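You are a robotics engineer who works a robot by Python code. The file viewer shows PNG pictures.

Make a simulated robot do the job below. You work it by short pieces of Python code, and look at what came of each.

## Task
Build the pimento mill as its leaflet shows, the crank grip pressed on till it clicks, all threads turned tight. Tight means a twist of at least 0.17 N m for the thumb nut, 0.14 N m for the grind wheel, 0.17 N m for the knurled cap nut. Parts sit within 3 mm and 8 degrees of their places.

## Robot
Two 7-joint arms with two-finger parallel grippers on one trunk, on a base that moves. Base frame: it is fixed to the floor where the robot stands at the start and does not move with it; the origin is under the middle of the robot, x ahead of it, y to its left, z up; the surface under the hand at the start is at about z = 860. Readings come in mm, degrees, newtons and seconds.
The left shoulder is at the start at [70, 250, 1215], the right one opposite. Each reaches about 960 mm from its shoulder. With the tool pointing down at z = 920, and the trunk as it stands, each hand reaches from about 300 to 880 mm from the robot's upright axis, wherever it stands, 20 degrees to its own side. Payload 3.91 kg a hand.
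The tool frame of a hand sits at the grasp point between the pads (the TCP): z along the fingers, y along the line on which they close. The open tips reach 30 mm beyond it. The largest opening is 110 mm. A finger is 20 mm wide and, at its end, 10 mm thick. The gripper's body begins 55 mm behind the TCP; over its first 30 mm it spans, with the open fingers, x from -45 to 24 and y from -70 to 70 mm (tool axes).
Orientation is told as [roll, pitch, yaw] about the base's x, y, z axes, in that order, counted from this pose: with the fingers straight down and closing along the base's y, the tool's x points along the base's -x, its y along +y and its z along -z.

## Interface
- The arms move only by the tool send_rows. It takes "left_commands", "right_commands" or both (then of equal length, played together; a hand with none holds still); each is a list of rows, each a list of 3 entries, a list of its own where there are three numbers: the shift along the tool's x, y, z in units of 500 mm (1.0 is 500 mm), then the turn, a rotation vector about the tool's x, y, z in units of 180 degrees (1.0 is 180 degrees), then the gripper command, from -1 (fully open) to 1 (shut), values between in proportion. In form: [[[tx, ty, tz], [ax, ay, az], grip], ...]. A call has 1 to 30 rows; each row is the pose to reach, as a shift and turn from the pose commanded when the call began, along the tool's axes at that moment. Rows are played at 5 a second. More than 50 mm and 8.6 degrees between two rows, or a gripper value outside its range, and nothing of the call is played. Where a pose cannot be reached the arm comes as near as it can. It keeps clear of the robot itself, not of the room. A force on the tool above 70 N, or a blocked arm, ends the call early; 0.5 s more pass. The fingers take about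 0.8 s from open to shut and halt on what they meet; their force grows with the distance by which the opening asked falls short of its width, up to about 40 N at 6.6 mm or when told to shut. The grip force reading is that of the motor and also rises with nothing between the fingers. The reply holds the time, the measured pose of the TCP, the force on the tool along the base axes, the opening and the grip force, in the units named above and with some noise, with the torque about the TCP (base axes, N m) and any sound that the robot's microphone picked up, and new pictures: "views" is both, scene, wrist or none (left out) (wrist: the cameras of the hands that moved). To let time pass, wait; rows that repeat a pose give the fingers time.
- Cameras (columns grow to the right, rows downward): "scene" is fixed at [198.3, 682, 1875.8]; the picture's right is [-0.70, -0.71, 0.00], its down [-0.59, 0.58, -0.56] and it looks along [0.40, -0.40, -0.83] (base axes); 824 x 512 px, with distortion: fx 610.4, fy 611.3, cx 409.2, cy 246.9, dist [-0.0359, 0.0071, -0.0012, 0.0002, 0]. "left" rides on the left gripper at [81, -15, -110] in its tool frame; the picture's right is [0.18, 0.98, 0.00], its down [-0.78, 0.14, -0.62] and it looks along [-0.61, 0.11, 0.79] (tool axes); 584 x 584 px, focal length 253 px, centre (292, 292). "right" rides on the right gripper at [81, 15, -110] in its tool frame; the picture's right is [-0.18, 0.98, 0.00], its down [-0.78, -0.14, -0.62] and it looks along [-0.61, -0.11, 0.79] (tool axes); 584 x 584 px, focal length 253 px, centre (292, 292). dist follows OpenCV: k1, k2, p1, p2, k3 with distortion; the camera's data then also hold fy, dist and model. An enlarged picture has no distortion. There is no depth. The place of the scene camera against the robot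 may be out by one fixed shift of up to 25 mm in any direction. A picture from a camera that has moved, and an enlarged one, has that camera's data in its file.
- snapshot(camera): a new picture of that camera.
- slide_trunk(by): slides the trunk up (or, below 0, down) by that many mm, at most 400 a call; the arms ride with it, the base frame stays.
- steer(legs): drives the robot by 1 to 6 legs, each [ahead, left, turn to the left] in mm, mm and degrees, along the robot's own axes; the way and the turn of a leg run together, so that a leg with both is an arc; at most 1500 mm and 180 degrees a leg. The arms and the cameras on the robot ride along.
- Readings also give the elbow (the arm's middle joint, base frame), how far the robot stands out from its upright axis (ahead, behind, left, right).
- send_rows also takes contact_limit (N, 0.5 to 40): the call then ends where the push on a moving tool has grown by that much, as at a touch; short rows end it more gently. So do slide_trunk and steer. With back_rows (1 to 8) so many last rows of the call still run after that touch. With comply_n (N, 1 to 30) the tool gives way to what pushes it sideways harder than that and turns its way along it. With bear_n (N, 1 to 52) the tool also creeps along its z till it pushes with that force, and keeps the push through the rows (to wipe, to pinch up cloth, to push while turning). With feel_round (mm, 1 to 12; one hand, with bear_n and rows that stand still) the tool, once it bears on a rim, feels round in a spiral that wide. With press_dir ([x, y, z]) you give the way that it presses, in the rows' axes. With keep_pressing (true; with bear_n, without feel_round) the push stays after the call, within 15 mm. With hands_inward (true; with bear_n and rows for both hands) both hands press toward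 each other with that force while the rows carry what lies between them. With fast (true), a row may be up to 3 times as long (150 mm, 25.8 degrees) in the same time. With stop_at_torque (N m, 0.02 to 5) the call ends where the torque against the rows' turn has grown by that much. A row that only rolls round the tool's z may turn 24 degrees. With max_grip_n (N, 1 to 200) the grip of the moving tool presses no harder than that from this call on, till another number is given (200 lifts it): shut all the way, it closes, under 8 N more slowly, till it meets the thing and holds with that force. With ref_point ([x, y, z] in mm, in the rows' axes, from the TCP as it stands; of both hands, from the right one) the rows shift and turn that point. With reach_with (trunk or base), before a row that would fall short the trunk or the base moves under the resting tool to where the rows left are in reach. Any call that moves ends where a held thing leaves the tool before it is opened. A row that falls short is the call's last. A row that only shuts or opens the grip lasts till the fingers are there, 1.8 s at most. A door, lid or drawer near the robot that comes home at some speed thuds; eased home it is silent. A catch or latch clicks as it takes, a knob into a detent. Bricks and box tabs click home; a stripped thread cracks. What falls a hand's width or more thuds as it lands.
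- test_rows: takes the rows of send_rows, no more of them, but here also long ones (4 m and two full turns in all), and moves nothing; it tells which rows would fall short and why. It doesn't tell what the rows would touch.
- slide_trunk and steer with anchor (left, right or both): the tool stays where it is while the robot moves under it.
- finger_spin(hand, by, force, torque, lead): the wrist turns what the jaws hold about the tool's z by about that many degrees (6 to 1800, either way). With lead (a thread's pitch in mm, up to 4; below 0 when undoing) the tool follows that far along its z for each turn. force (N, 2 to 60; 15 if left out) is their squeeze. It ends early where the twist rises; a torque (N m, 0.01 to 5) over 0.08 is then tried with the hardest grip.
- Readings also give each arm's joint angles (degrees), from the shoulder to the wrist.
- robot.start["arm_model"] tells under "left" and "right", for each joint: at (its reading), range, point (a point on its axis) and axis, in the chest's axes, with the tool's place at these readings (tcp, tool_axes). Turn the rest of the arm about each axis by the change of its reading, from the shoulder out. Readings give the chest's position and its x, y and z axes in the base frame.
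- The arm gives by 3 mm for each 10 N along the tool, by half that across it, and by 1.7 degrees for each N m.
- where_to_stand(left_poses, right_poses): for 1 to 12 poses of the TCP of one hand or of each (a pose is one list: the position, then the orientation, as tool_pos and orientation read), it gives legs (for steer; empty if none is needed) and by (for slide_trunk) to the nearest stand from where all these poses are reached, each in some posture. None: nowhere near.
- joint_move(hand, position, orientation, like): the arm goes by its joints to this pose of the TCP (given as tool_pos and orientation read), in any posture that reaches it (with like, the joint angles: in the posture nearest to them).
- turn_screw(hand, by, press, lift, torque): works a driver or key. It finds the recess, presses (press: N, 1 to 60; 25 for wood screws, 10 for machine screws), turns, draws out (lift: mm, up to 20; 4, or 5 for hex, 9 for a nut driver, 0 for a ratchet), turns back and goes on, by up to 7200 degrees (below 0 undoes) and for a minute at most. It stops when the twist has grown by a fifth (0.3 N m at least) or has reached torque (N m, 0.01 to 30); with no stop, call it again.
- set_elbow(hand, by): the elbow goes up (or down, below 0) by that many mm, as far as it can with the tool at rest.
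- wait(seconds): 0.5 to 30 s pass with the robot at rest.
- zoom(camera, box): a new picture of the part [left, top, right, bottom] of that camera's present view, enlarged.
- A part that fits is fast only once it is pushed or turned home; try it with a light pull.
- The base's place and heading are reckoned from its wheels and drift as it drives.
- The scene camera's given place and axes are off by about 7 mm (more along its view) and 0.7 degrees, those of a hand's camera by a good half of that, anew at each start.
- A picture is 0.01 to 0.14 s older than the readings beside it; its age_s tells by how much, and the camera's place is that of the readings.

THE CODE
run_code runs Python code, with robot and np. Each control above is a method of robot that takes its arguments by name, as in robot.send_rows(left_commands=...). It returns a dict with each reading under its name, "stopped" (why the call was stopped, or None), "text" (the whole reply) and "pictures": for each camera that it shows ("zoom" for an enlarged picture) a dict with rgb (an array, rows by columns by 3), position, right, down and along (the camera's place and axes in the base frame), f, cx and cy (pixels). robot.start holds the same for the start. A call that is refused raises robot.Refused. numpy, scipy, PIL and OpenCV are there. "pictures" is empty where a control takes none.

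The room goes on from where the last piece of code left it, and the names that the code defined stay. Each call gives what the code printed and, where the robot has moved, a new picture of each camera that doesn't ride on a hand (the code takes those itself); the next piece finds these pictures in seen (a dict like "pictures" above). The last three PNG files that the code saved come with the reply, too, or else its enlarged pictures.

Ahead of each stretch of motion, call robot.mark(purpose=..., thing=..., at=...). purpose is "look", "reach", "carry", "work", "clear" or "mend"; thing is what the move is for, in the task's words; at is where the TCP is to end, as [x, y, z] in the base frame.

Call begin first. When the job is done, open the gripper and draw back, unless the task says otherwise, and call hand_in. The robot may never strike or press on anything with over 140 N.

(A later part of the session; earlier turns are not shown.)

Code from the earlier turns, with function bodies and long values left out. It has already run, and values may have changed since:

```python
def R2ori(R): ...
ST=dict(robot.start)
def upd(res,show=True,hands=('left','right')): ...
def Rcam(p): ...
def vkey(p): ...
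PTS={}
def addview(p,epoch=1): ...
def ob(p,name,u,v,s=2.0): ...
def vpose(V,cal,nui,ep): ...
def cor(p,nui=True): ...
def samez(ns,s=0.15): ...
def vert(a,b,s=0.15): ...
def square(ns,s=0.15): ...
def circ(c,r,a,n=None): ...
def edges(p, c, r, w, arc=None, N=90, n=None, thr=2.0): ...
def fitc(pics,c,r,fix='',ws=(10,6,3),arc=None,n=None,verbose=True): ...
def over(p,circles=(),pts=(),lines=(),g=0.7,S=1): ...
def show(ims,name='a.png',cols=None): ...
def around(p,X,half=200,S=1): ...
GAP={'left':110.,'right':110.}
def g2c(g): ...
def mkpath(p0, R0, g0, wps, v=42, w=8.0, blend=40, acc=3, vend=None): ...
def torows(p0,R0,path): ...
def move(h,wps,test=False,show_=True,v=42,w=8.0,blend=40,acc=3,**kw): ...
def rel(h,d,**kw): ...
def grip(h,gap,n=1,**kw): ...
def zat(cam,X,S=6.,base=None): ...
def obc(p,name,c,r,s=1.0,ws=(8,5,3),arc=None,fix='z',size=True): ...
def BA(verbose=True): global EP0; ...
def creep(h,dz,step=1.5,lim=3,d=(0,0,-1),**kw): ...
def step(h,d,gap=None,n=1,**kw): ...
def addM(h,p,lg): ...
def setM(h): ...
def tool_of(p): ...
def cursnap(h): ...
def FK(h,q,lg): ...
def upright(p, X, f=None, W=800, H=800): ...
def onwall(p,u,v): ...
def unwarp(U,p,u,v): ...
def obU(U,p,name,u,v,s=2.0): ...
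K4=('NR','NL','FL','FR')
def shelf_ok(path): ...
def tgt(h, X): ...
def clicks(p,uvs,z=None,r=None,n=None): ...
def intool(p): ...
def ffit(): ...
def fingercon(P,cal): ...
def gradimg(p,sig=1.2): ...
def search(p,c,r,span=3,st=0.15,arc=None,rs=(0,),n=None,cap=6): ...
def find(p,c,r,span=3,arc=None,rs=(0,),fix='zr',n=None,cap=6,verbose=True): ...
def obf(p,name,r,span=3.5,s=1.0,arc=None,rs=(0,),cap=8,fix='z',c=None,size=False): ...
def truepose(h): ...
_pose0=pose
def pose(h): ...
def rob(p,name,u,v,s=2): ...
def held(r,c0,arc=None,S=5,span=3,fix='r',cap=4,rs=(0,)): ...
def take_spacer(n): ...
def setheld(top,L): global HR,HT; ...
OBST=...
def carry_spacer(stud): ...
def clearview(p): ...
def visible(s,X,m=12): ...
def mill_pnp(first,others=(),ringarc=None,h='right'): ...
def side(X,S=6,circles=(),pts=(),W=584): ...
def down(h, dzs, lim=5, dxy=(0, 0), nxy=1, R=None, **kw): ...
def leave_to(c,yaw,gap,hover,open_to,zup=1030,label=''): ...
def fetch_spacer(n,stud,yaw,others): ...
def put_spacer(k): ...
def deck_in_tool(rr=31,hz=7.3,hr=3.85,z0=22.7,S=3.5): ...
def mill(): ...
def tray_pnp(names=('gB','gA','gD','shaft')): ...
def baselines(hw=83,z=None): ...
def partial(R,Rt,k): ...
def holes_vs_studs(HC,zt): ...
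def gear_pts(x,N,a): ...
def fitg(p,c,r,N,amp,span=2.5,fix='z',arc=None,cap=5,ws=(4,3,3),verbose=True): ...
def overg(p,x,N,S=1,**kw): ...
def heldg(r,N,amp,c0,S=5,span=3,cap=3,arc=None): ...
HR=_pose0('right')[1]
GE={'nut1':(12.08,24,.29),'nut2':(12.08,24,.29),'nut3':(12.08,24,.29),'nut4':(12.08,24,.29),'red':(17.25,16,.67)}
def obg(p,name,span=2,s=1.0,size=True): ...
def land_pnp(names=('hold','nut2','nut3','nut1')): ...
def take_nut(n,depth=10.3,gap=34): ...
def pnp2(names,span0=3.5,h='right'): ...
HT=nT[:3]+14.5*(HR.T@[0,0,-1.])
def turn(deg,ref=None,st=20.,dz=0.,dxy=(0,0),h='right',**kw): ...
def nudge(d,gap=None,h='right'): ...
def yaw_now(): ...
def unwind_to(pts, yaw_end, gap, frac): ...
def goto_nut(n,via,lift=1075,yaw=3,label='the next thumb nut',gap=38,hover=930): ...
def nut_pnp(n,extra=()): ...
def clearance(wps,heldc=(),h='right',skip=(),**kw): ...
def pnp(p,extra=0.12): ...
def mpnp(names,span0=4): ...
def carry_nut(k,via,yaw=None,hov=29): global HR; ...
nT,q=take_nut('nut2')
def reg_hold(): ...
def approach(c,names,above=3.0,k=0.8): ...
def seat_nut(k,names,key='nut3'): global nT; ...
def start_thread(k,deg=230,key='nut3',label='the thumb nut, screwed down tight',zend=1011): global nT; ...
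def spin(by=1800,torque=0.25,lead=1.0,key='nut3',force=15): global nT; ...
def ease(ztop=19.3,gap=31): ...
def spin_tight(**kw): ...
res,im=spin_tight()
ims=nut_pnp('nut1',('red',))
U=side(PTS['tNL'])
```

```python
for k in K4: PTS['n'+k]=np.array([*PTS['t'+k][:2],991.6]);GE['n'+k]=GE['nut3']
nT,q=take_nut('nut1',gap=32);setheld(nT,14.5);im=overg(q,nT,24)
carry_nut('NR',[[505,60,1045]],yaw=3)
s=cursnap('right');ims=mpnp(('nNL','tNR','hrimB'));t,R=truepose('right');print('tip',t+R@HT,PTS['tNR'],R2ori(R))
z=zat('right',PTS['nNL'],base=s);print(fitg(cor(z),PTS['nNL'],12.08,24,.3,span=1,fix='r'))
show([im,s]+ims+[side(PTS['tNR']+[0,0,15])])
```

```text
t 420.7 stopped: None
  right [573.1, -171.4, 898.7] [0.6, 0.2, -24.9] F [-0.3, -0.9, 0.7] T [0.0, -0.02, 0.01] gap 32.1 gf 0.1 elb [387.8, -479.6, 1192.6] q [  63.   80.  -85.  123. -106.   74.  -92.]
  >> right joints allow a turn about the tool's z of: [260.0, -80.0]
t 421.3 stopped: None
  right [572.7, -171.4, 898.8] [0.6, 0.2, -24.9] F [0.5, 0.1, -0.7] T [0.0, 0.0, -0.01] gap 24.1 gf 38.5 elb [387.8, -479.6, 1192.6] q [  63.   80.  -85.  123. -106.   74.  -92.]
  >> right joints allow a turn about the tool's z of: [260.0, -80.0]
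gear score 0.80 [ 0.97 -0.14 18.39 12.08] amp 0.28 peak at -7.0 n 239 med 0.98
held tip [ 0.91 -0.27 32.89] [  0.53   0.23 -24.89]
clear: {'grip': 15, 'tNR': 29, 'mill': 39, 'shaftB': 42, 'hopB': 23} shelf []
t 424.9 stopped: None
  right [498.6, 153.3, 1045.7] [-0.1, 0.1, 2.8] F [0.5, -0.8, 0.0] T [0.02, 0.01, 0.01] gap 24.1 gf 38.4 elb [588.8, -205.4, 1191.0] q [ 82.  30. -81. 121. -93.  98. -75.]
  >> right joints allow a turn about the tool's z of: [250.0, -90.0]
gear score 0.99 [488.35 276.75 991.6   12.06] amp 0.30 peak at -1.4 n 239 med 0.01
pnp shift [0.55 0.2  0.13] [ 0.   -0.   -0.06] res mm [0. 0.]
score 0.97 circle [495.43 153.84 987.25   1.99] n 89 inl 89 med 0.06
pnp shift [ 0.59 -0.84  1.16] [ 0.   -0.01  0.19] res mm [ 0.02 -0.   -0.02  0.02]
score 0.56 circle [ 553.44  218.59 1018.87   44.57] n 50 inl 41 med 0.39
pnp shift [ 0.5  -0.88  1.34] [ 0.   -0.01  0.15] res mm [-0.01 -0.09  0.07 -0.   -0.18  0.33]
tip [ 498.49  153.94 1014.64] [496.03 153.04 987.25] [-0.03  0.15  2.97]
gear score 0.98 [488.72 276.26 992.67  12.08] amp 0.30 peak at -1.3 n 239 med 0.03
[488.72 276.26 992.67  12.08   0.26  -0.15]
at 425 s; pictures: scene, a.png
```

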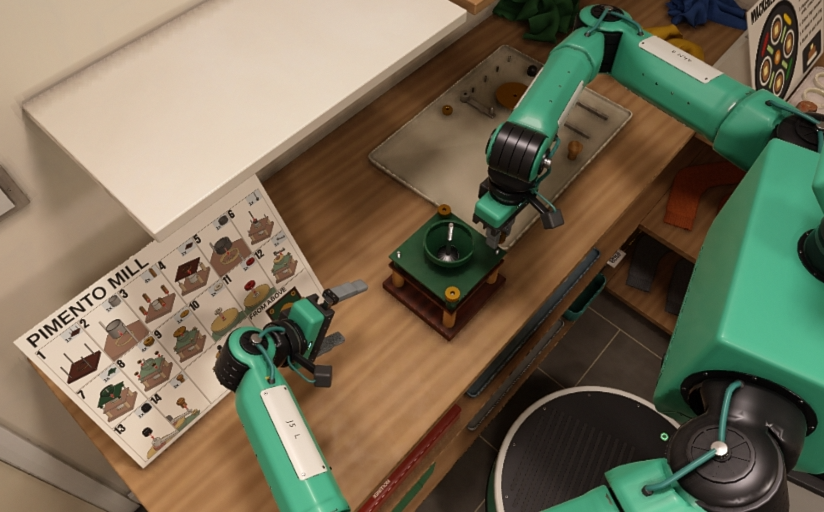

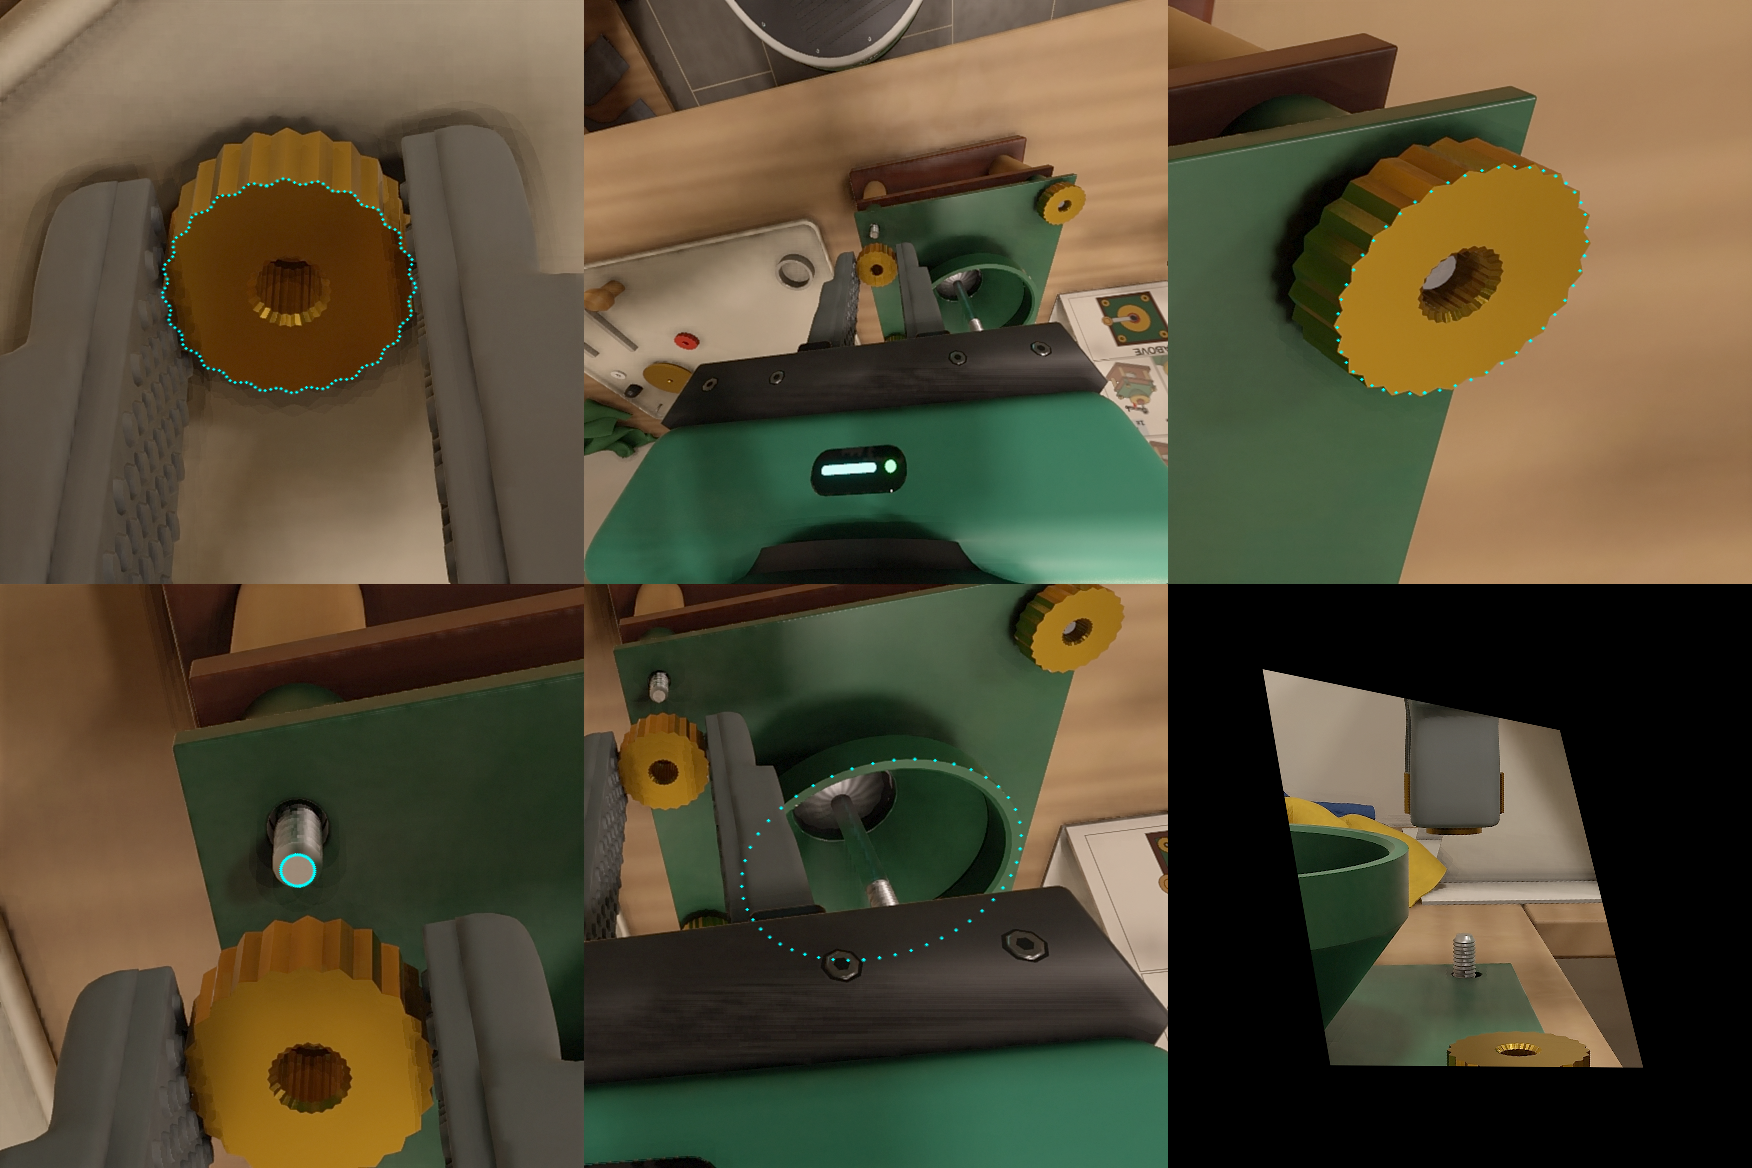

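```python
for k in K4: PTS['n'+k][2]=992.4
ims=mpnp(('nNL','tNR'));reg_hold()
nT,q=heldg(*GE['nut3'],nT[:3],S=6,span=1,cap=5);HT=nT[:3]+14.8*(HR.T@[0,0,-1.]);t,R=truepose('right');print('tip',t+R@HT,PTS['tNR'])
d,im=seat_nut('NR',('nNL','holdM'));ims=[im,side(PTS['tNR'])]
if d[2]<-2.8 and np.linalg.norm(d[:2])<1.3: ims+=[start_thread('tNR'),side(PTS['tNR'])]
show(ims)
```

```text
gear score 0.97 [487.99 276.19 992.4   12.  ] amp 0.30 peak at -1.4 n 239 med 0.01
pnp shift [0.83 0.64 0.28] [ 0.   -0.   -0.06] res mm [0.   0.01]
score 0.96 circle [495.79 154.28 987.25   1.99] n 89 inl 89 med 0.08
pnp shift [ 0.32 -0.59  1.83] [ 0.01 -0.01  0.03] res mm [ 0.03  0.   -0.03  0.01]
score 0.93 circle [588.02  34.71 882.15  24.01] n 88 inl 86 med 0.06
holder in mill frame [0.06 0.37 0.  ]
gear score 0.87 [ 1.11 -0.1  18.15 12.08] amp 0.28 peak at -7.0 n 238 med 0.94
tip [ 498.13  154.09 1015.07] [496.03 153.04 987.25]
t 426.0 stopped: None
  right [496.8, 153.8, 1020.2] [-0.1, 0.2, 2.8] F [-1.1, -0.6, -0.8] T [0.0, 0.0, 0.0] gap 24.1 gf 38.4 elb [586.8, -203.6, 1176.5] q [ 80.  30. -83. 122. -96.  96. -75.]
  >> right joints allow a turn about the tool's z of: [250.0, -90.0]
gear score 0.98 [488.1  275.01 992.4   12.02] amp 0.30 peak at -1.5 n 239 med 0.02
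pnp shift [0.72 1.43 0.54] [ 0.01 -0.    0.02] res mm [0.01 0.01]
score 0.96 circle [587.78  35.48 882.15  23.95] n 89 inl 89 med 0.06
pnp shift [0.46 0.97 1.09] [ 0.   -0.01  0.04] res mm [ 0.01  0.   -0.02  0.02]
to go [ 0.41 -0.32 -2.12] [-0.09  0.22  2.84]
t 427.8 stopped: stopped in row 7 (right hand): the force on the tool changed by as much as was asked; the commanded pose now lies on the row's line, as far along as the tool got
  right [496.9, 153.3, 1013.3] [-0.1, 0.1, 2.8] F [1.5, 1.5, -0.7] T [-0.04, -0.03, -0.02] gap 24.0 gf 38.2 elb [584.2, -207.2, 1173.3] q [ 80.  30. -84. 122. -97.  96. -75.]
  >> right joints allow a turn about the tool's z of: [250.0, -90.0]
  >> stopped in row 7 (right hand): the force on the tool changed by as much as was asked; the commanded pose now lies on the row's line, as far along as the tool got
gear score 0.95 [487.56 274.41 992.4   12.03] amp 0.30 peak at -1.3 n 239 med 0.05
pnp shift [1.07 1.83 0.75] [ 0.01 -0.01  0.01] res mm [0.01 0.01]
score 0.97 circle [588.35  35.31 882.15  24.  ] n 89 inl 88 med 0.06
pnp shift [0.72 1.69 1.05] [ 0.01 -0.01 -0.08] res mm [ 0.01  0.01 -0.01  0.  ]
nut bottom - tip [-0.43 -0.23 -4.69] [-0.1   0.13  2.74]
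gear score 0.87 [ 1.35  0.09 18.09 12.08] amp 0.32 peak at -7.4 n 239 med 0.46
t 430.6 stopped: None
  right [495.7, 152.8, 1011.8] [-0.1, 0.0, 132.8] F [3.9, -1.7, 0.6] T [0.05, -0.05, 0.0] gap 24.0 gf 38.2 elb [567.4, -196.9, 1099.5] q [  67.   28.  -70.  122. -104.  107.  153.]
  >> right joints allow a turn about the tool's z of: [20.0, -320.0]
gear score 0.97 [ 1.18  0.03 18.36 12.08] amp 0.29 peak at 7.5 n 239 med 0.06
[ 495.61  153.45 1014.46]
at 431 s; pictures: scene, a.png
```

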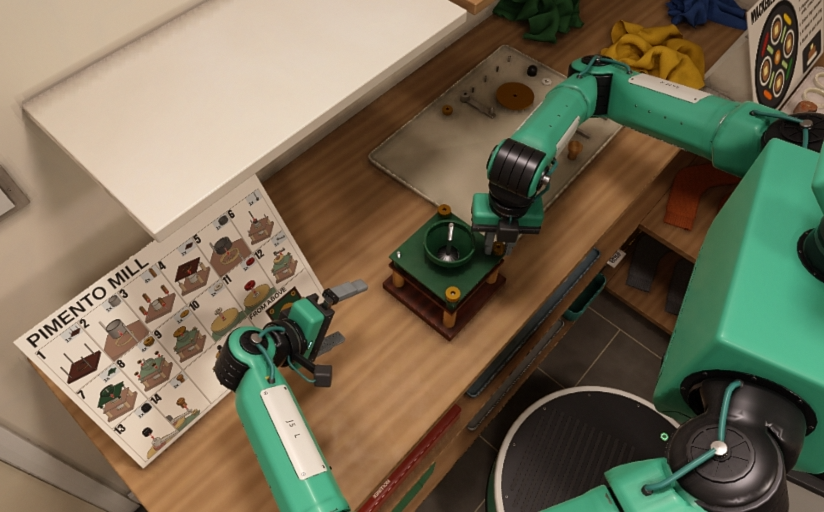

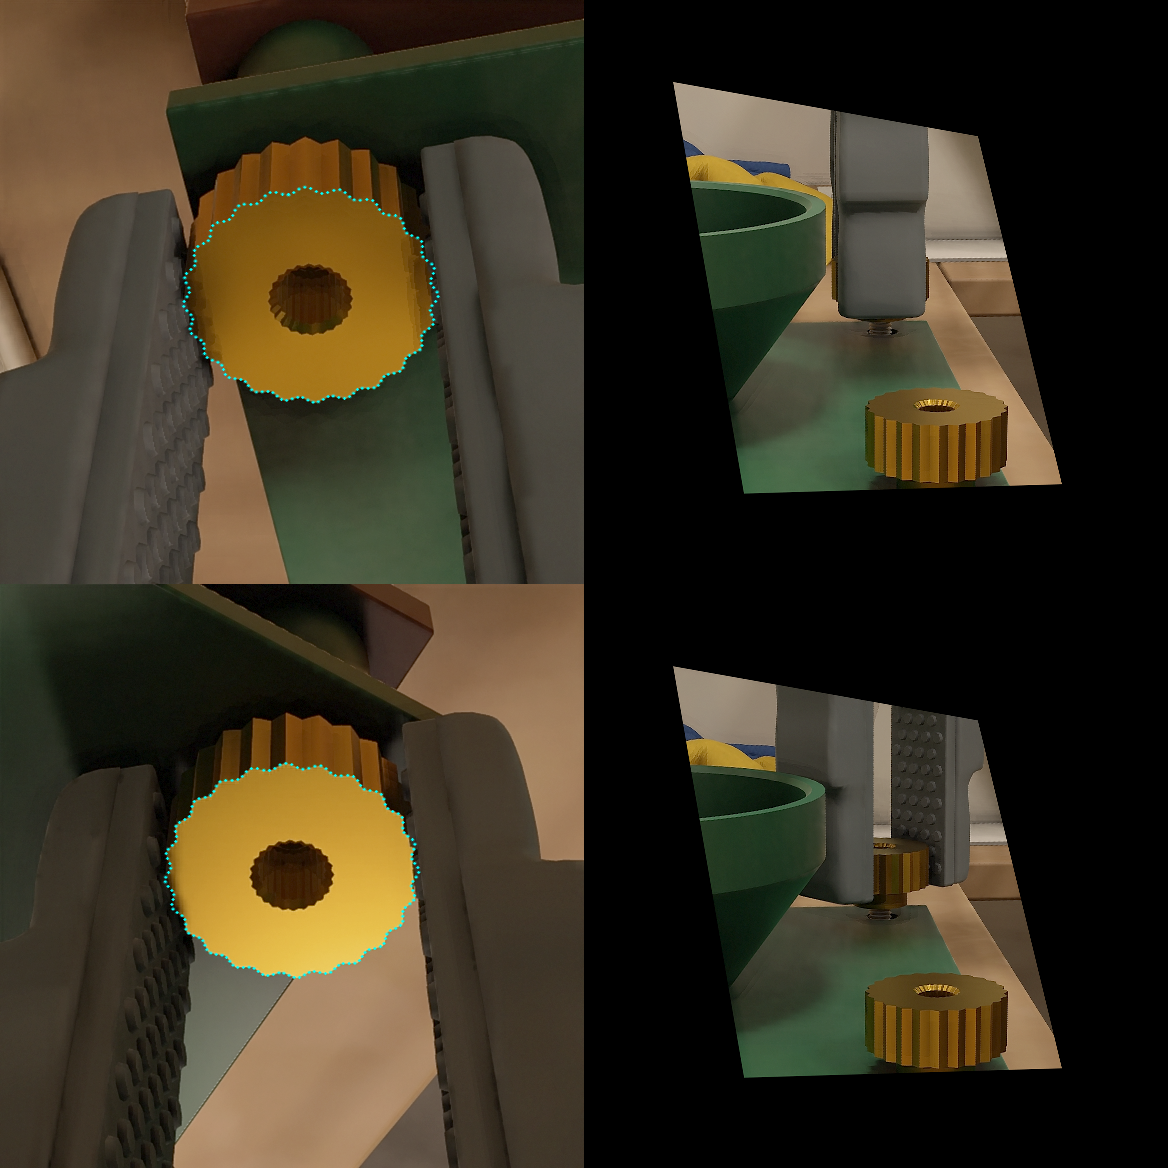

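```python
ease(ztop=18.6)
res,im=spin_tight()
show([im,side(PTS['tNR']),cursnap('right')])
```

```text
ease [ 1.41 -0.18 -1.04]
t 431.4 stopped: None
  right [494.9, 152.6, 1011.3] [-0.2, 0.0, 133.1] F [0.1, 0.2, 0.5] T [0.0, 0.0, 0.0] gap 31.0 gf 0.1 elb [567.1, -197.5, 1107.1] q [  68.   28.  -72.  122. -103.  106.  153.]
  >> right joints allow a turn about the tool's z of: [20.0, -320.0]
t 497.2 stopped: None
  right [494.9, 151.7, 1008.8] [-0.7, 0.2, 132.6] F [-0.1, 0.0, -0.5] T [0.0, 0.0, -0.02] gap 38.4 gf 0.0 elb [560.0, -193.3, 1074.3] q [  63.   27.  -67.  122. -107.  110.  152.]
  >> fingers rolled: 1080.0
  >> strokes: 7
gear score 1.00 [ 0.18  0.4  18.45 12.08] amp 0.30 peak at 7.2 n 239 med 0.49
[ 494.8   152.3  1011.56]
t 530.9 stopped: the twist at the wrist rose to the torque asked for
  right [495.4, 152.5, 1010.6] [0.4, 0.4, -99.2] F [1.0, 0.0, 0.3] T [0.02, -0.02, -0.01] gap 38.4 gf 0.1 elb [576.8, -203.4, 1125.6] q [  72.   29.  -76.  122. -102.  102.   26.]
  >> fingers rolled: 226.0
  >> strokes: 4
  >> stopped: the twist at the wrist rose to the torque asked for
gear score 0.89 [ 0.17  0.57 19.81 12.08] amp 0.30 peak at -7.3 n 239 med 0.46
[ 494.32  152.02 1013.33]
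at 531 s; pictures: scene, a.png
```

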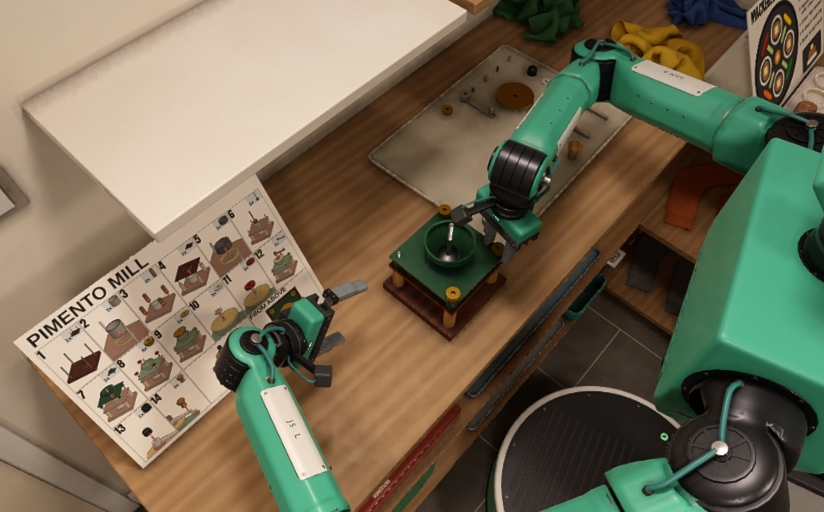

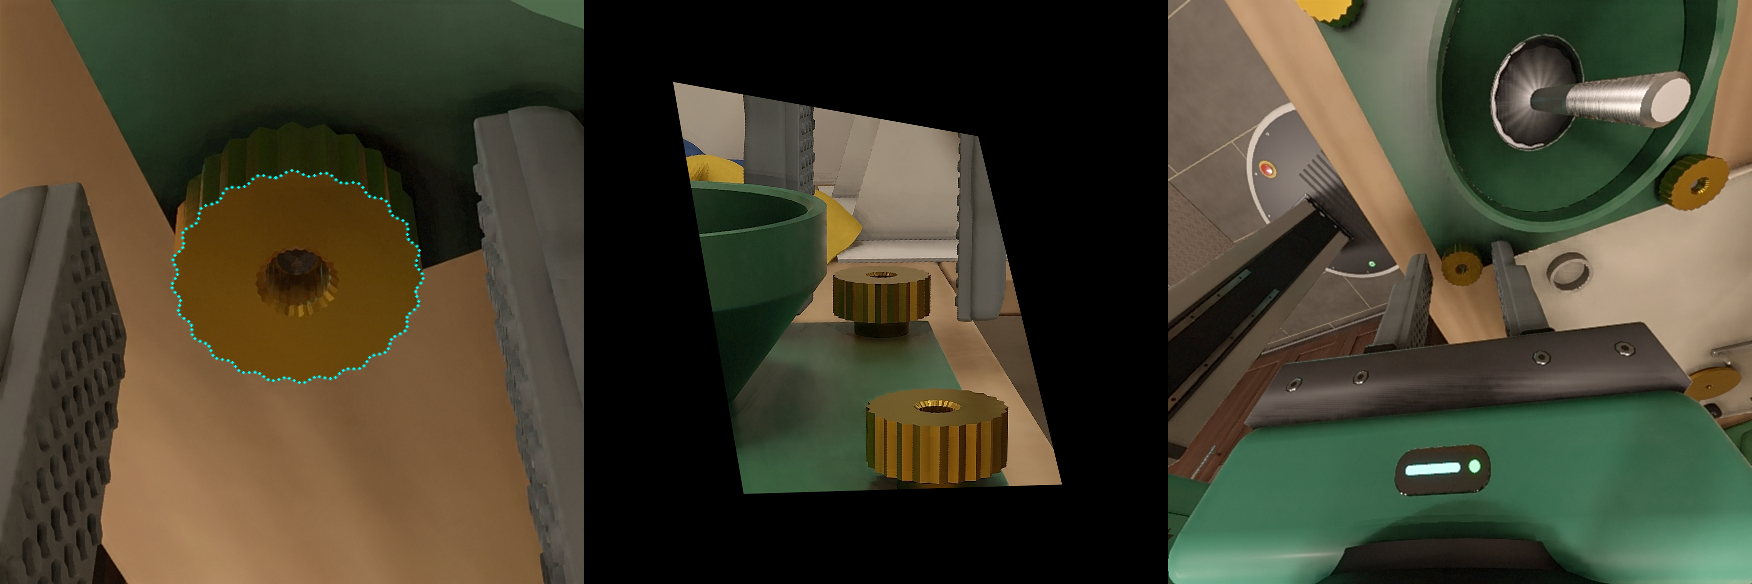

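```python
OBST.pop('tNR');OBST['nNR']=(*PTS['tNR'][:2],12.5,993)
goto_nut('nut4',[[560,30,1035],[720,-70,995]],lift=1052,yaw=3,gap=36,hover=930)
ims=nut_pnp('nut4');ims0=[cursnap('right')]+ims[:1]
t,R=truepose('right');print('mismatch with own reading',t-_pose0('right')[0]);assert np.linalg.norm(t-_pose0('right')[0])<4
nT,q=take_nut('nut4');setheld(nT,14.8);im=overg(q,nT,24)
carry_nut('FL',[[730,-60,1000],[660,70,1035],[635,220,1056]],yaw=3)
s=cursnap('right');ims=mpnp(('nFR','tFL'));t,R=truepose('right');print('tip',t+R@HT,PTS['tFL'],R2ori(R))
show(ims0+[im,s]+ims+[side(PTS['tFL']+[0,0,15])])
```

```text
clear: {'mill': 8, 'burr': 44, 'hopB': 19, 'nNR': 5} shelf []
t 534.7 stopped: None
  right [871.6, -125.3, 928.4] [-0.1, -0.3, 2.9] F [-0.2, 0.1, -0.3] T [0.06, -0.01, 0.0] gap 36.2 gf 0.1 elb [547.4, -304.8, 1160.6] q [  74.   46.  -80.   62.  -99.   84. -150.]
  >> right joints allow a turn about the tool's z of: [320.0, -20.0]
gear score 0.88 [ 872.48 -125.36  881.22   12.18] amp 0.30 peak at -4.0 n 239 med 0.05
pnp shift [-1.49  0.37 -0.71] [0.   0.02 0.  ] res mm [ 0.   -0.02]
[ 872.51 -125.78  930.26] [-0.11 -0.17  2.92]
mismatch with own reading [-0.49  0.24 -0.59]
t 536.9 stopped: None
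  right [869.6, -123.2, 898.1] [-0.1, -0.1, 3.2] F [0.4, -0.3, 0.2] T [0.04, 0.02, 0.02] gap 34.3 gf 0.0 elb [548.4, -302.5, 1151.5] q [  72.   45.  -80.   60. -100.   81. -151.]
  >> right joints allow a turn about the tool's z of: [320.0, -20.0]
t 537.4 stopped: None
  right [869.7, -122.8, 898.0] [-0.1, 0.0, 3.2] F [-0.1, 0.1, 0.6] T [0.01, 0.0, -0.02] gap 23.5 gf 37.4 elb [548.4, -302.5, 1151.5] q [  72.   44.  -80.   60. -100.   81. -151.]
  >> right joints allow a turn about the tool's z of: [320.0, -20.0]
gear score 0.87 [ 0.65  0.15 18.36 12.08] amp 0.30 peak at 7.2 n 239 med 0.52
held tip [ 0.65  0.17 33.16] [-0.08 -0.02  3.24]
clear: {'tFL': 29, 'mill': 36, 'hopB': 19, 'nFR': 21} shelf []
t 541.8 stopped: None
  right [613.6, 285.2, 1047.8] [0.1, 0.0, 2.7] F [-0.7, -0.1, -0.4] T [0.0, 0.01, 0.01] gap 23.5 gf 37.9 elb [592.4, -87.2, 1196.2] q [ 84.  13. -81.  87. -96.  97. -92.]
  >> right joints allow a turn about the tool's z of: [270.0, -80.0]
gear score 0.96 [618.79 158.55 992.4   12.09] amp 0.30 peak at -5.8 n 238 med 0.04
pnp shift [ 0.64  0.92 -0.14] [ 0.   -0.    0.21] res mm [0.01 0.  ]
score 0.98 circle [612.92 283.2  987.32   2.  ] n 89 inl 89 med 0.07
pnp shift [0.25 1.68 0.68] [-0.   -0.    0.19] res mm [-0.02  0.01  0.02 -0.  ]
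tip [ 613.25  285.73 1017.63] [612.92 283.89 987.32] [0.11 0.11 2.99]
at 542 s; pictures: scene, a.png
```

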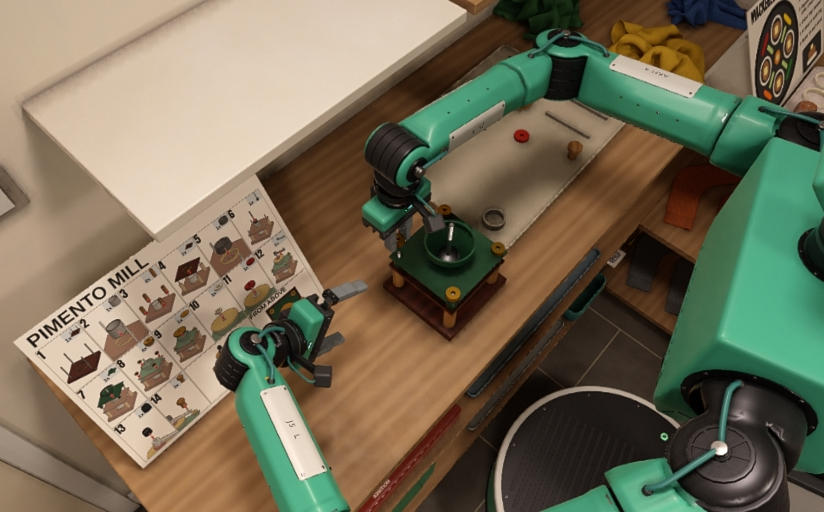

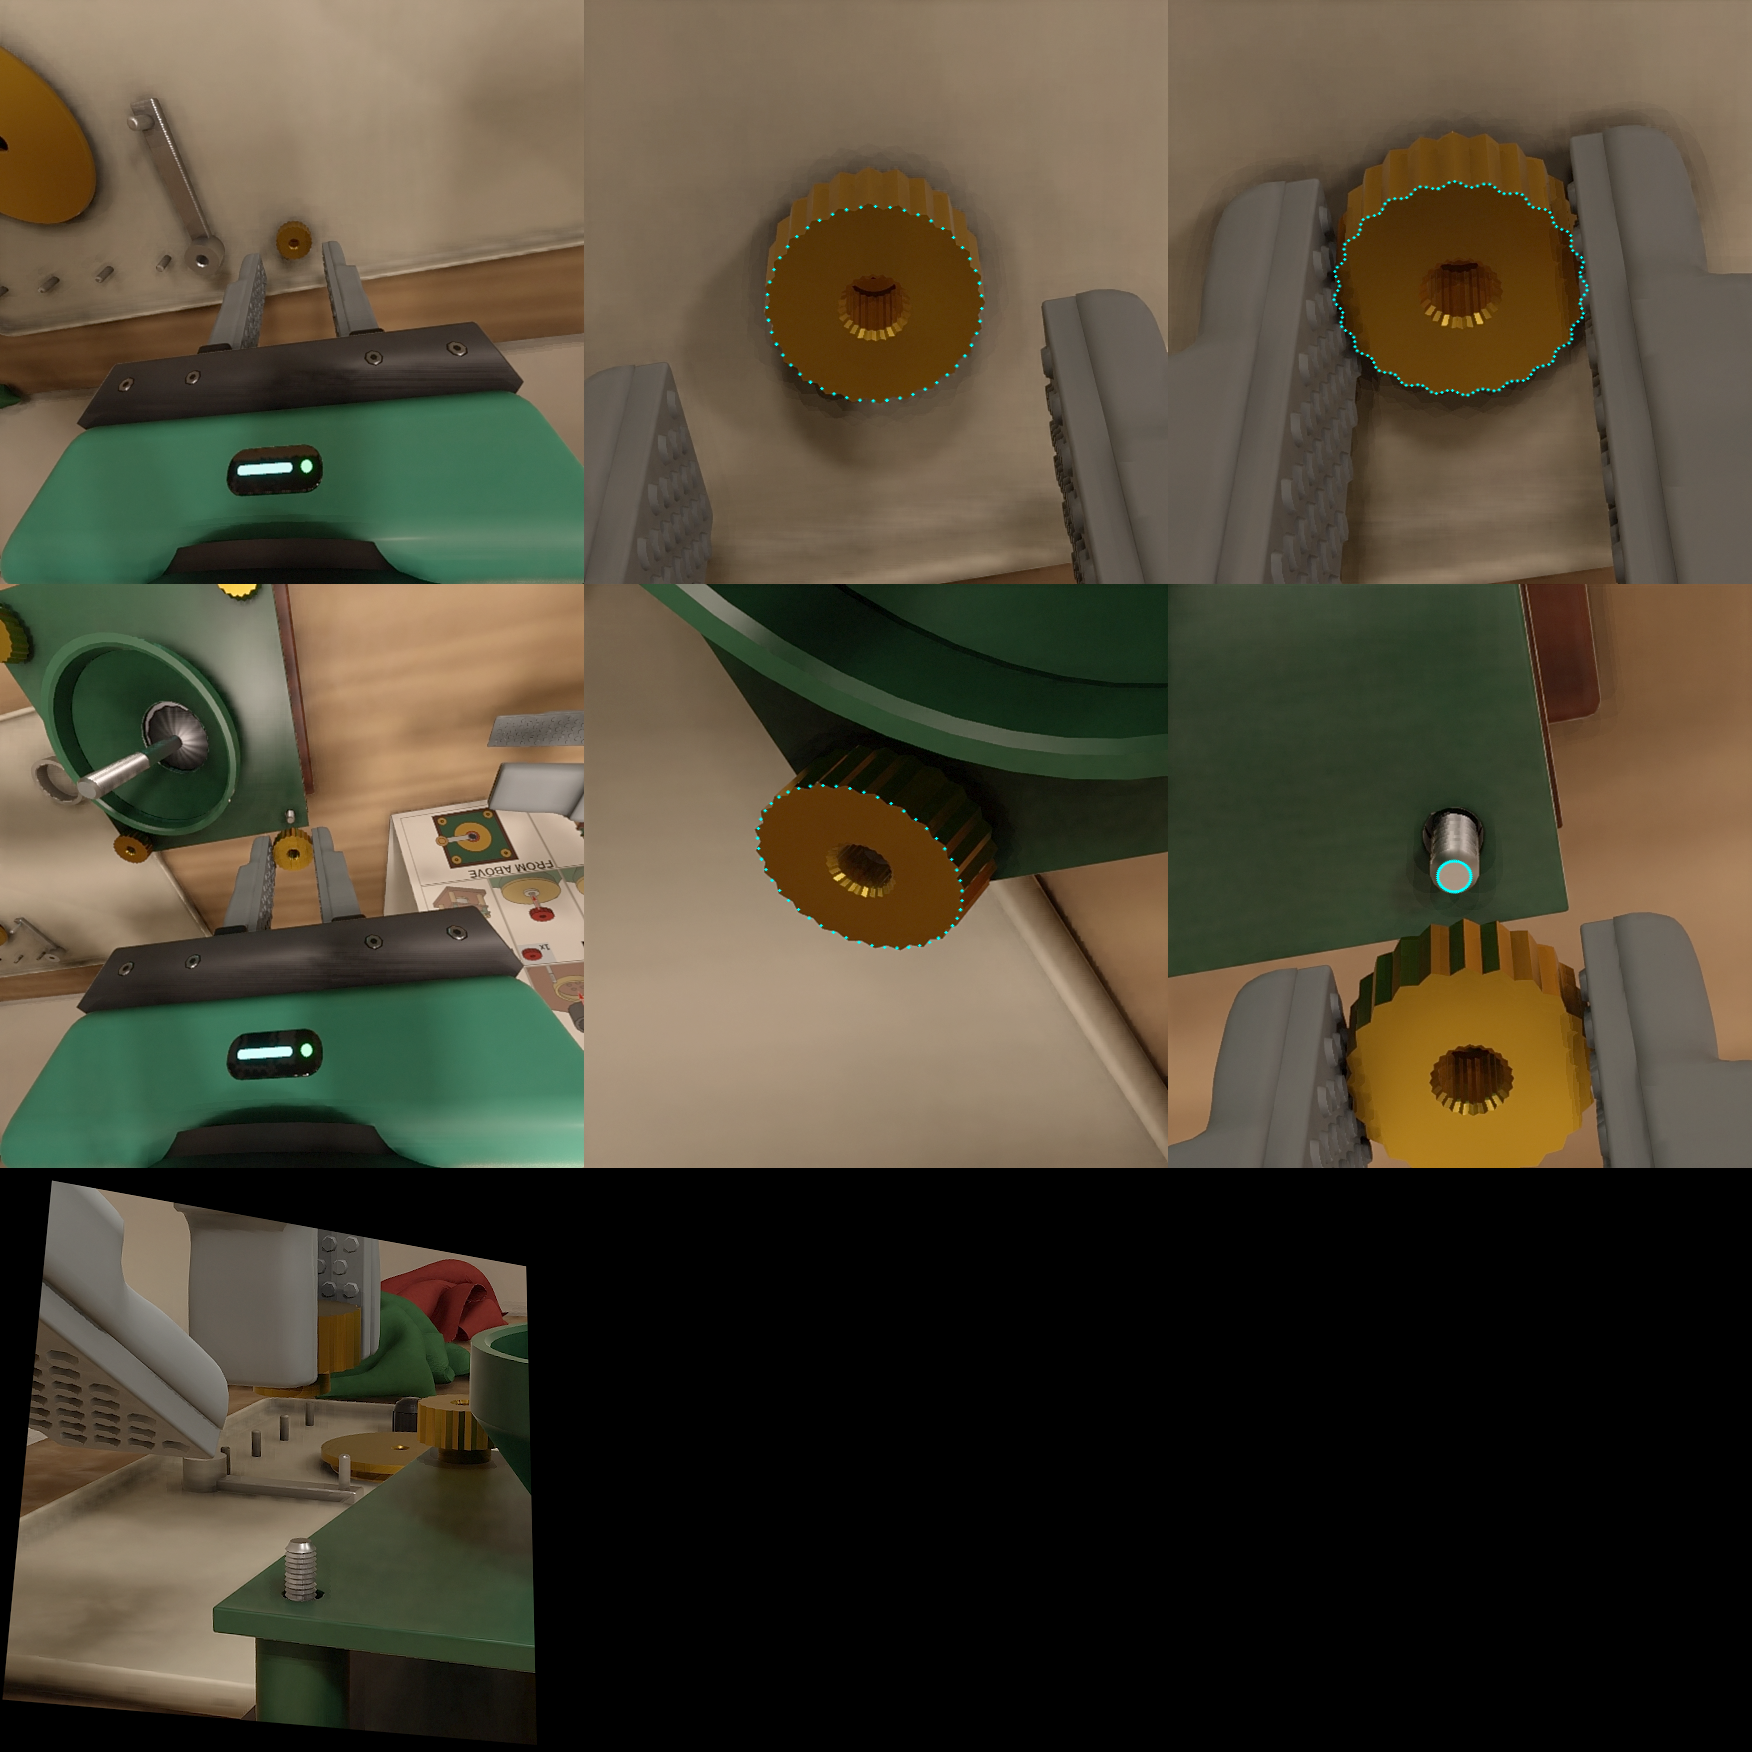

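```python
s=cursnap('right')
z=zat('right',PTS['hrimB'],base=s,S=2.4);x=find(cor(z),PTS['hrimB'],45,span=2,fix='r',cap=3);print(x[:3]-PTS['hrimB']);PTS['hrimB']=x[:3].copy()
z=zat('right',PTS['shaftB'],base=s);x=find(cor(z),PTS['shaftB'],3,span=2,cap=12,fix='z');print(x[:3]-PTS['shaftB']);PTS['shaftB']=x[:3].copy()
d,im=seat_nut('FL',('hrimB','shaftB'));ims=[im,side(PTS['tFL'])]
if d[2]<-2.8 and np.linalg.norm(d[:2])<1.3: ims+=[start_thread('tFL'),side(PTS['tFL'])]
show(ims)
```

```text
score 0.88 circle [ 553.8   218.31 1019.72   45.  ] n 81 inl 80 med 0.13
[-0.24 -0.1   0.84]
score 0.66 circle [ 555.33  216.58 1064.9     3.01] n 87 inl 82 med 0.25
[ 0.15 -1.41  0.  ]
t 543.1 stopped: None
  right [614.4, 281.3, 1020.4] [0.1, 0.0, 2.6] F [0.2, -0.5, -0.1] T [-0.02, 0.0, 0.0] gap 23.5 gf 38.7 elb [590.0, -89.2, 1184.6] q [ 82.  14. -83.  88. -98.  95. -93.]
  >> right joints allow a turn about the tool's z of: [270.0, -70.0]
score 0.55 circle [ 552.83  218.73 1019.72   44.08] n 62 inl 59 med 0.15
pnp shift [ 0.85 -0.35  0.13] [-0.   -0.    0.07] res mm [-0.    0.01]
score 0.33 circle [ 555.11  217.47 1064.9     2.92] n 85 inl 83 med 0.31
pnp shift [0.6  0.59 1.68] [ 0.01 -0.01  0.04] res mm [ 0.08  0.   -0.04  0.01]
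to go [-1.62  2.29 -2.86] [0.06 0.09 2.84]
Traceback (most recent call last):
  File "code101", line 5, in <module>
    d,im=seat_nut('FL',('hrimB','shaftB'));ims=[im,side(PTS['tFL'])]
         ~~~~~~~~^^^^^^^^^^^^^^^^^^^^^^^^^
  File "code93", line 14, in seat_nut
    assert np.linalg.norm(e[:2])<2
           ^^^^^^^^^^^^^^^^^^^^^^^
AssertionError
at 543 s; pictures: scene, 675_zoom.png, 678_zoom.png, 679_zoom.png
```

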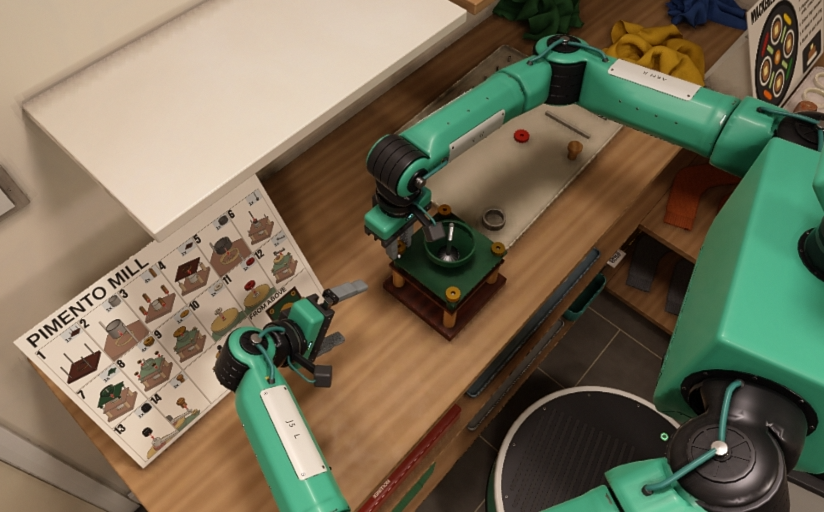

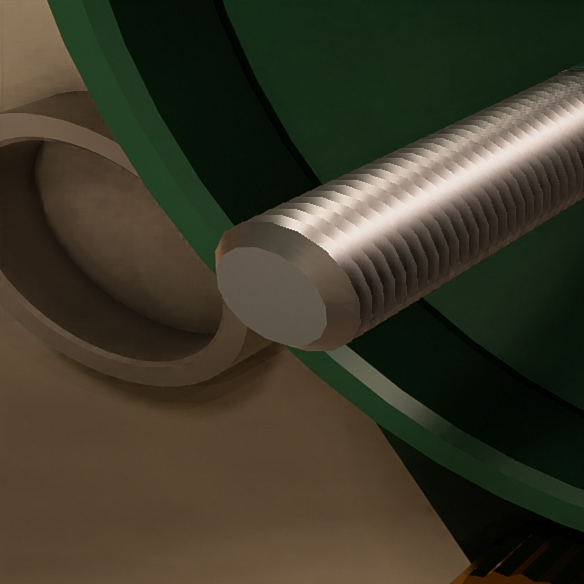

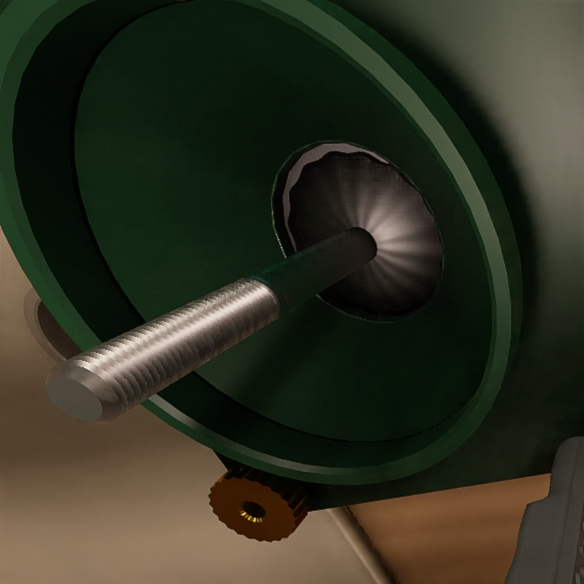

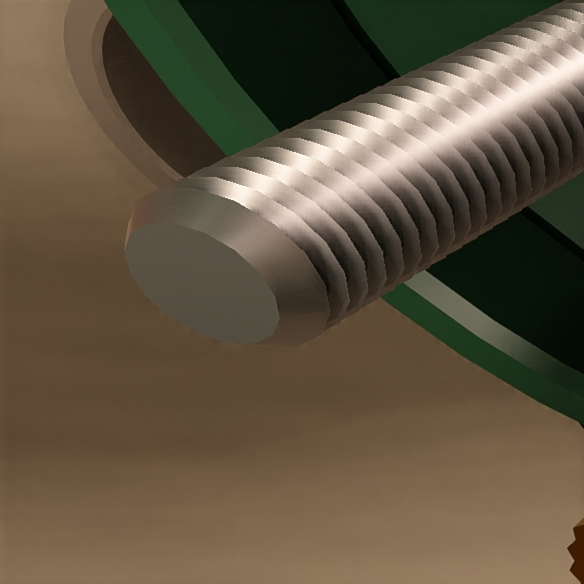

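```python
mpnp(('nFR','shaftB'));t,R=truepose('right');e=PTS['tFL']-(t+R@HT);print(e)
nudge(R.T@np.array([e[0]*0.75,e[1]*0.75,-0.5]))
mpnp(('nFR','shaftB'));t,R=truepose('right');e=PTS['tFL']-(t+R@HT);print(e)
show([side(PTS['tFL']),zat('right',PTS['tFL'])])
```

```text
gear score 0.95 [617.76 160.81 992.4   11.94] amp 0.30 peak at -5.8 n 239 med 0.02
pnp shift [ 1.39 -0.59  0.49] [-0.01 -0.01  0.16] res mm [-0.    0.01]
score 0.36 circle [ 555.88  216.83 1064.9     2.94] n 86 inl 85 med 0.33
pnp shift [ 0.35 -0.41  0.94] [-0.02 -0.03  0.42] res mm [-0.01  0.07  0.01 -0.04]
[-1.48  2.8  -2.15]
t 543.7 stopped: None
  right [613.2, 282.8, 1020.2] [0.0, 0.0, 2.6] F [0.5, 0.1, -1.2] T [0.0, 0.0, 0.0] gap 23.5 gf 38.1 elb [591.3, -90.3, 1183.0] q [ 82.  13. -83.  87. -98.  95. -93.]
  >> right joints allow a turn about the tool's z of: [270.0, -80.0]
gear score 0.97 [619.05 158.49 992.4   12.09] amp 0.31 peak at -5.8 n 239 med 0.02
pnp shift [ 0.5   0.93 -0.2 ] [ 0.   -0.    0.19] res mm [ 0.01 -0.  ]
score 0.44 circle [ 555.52  216.42 1064.9     2.98] n 89 inl 88 med 0.29
pnp shift [ 0.28  1.19 -0.13] [-0.02 -0.02  0.19] res mm [-0.02  0.06  0.02 -0.04]
[-0.5  -0.92 -2.15]
at 544 s; pictures: scene, a.png
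```

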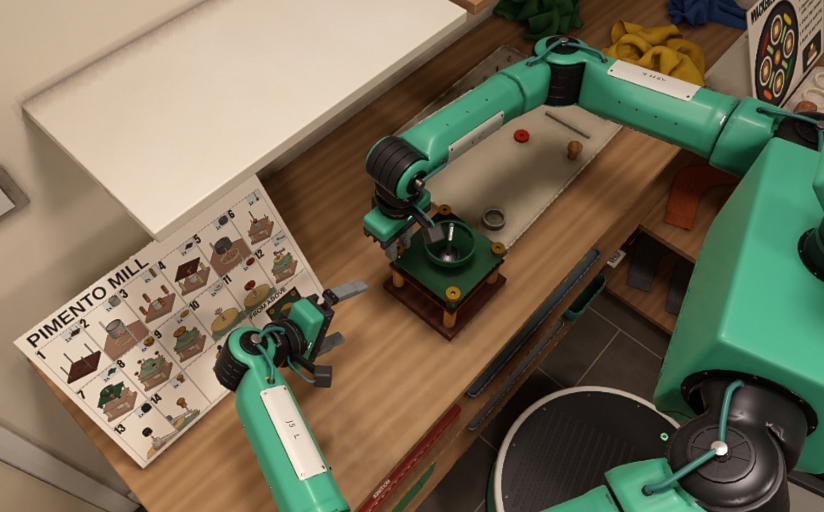

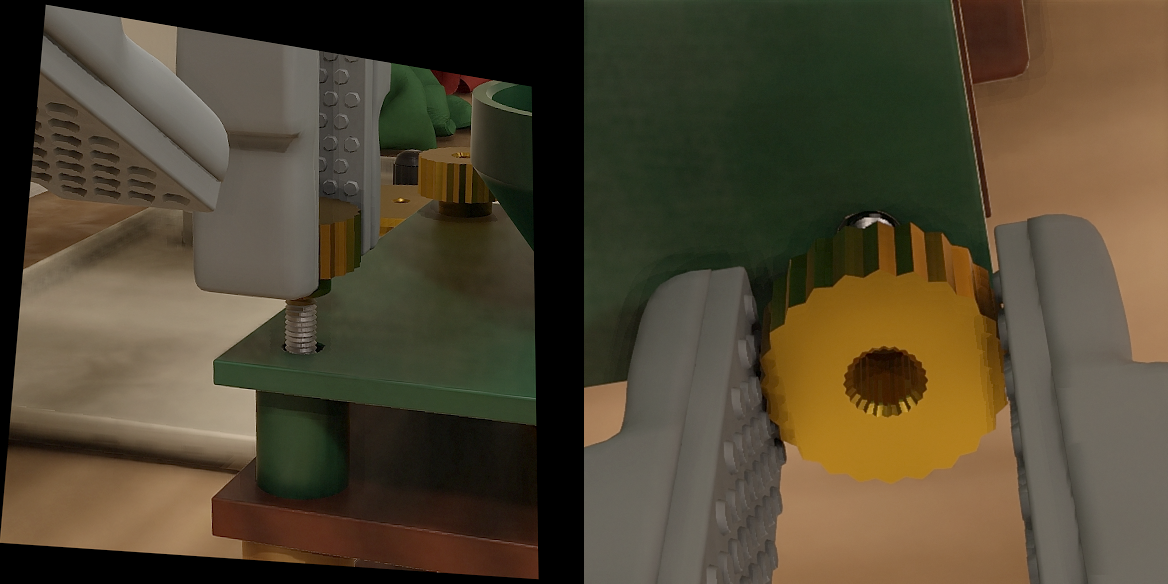

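```python
res=down('right',[(1,1),(-e[2]+9,1.5)],lim=3,dxy=(-0.3,-0.3))
mpnp(('nFR','shaftB'));t,R=truepose('right');d=t+R@HT-PTS['tFL'];print('nut bottom - tip',d,R2ori(R))
nT,q=heldg(*GE['nut3'],nT[:3],S=6,span=1,cap=5);ims=[overg(q,nT,24),side(PTS['tFL'])]
if d[2]<-2.8 and np.linalg.norm(d[:2])<1.3: ims+=[start_thread('tFL'),side(PTS['tFL'])]
show(ims)
```

```text
t 545.0 stopped: stopped in row 4 (right hand): the force on the tool changed by as much as was asked; the commanded pose now lies on the row's line, as far along as the tool got
  right [613.7, 283.9, 1018.9] [0.0, 0.1, 2.6] F [-0.4, -1.6, 0.2] T [-0.03, 0.03, 0.0] gap 23.5 gf 38.0 elb [590.3, -84.2, 1181.9] q [ 82.  13. -83.  87. -98.  95. -93.]
  >> right joints allow a turn about the tool's z of: [270.0, -80.0]
  >> stopped in row 4 (right hand): the force on the tool changed by as much as was asked; the commanded pose now lies on the row's line, as far along as the tool got
gear score 0.95 [619.69 158.4  992.4   12.18] amp 0.31 peak at -5.8 n 239 med 0.04
pnp shift [ 0.1   0.99 -0.32] [0.01 0.   0.13] res mm [ 0.01 -0.  ]
score 0.42 circle [ 555.57  216.45 1064.9     3.02] n 88 inl 87 med 0.29
pnp shift [-0.21  1.22 -0.25] [-0.02 -0.02  0.16] res mm [-0.02  0.06  0.02 -0.04]
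nut bottom - tip [-0.12  2.14  0.93] [-0.12  0.2   2.89]
gear score 0.93 [ 0.62  0.14 18.45 12.08] amp 0.31 peak at 7.2 n 239 med 0.52
at 545 s; pictures: scene, a.png
```

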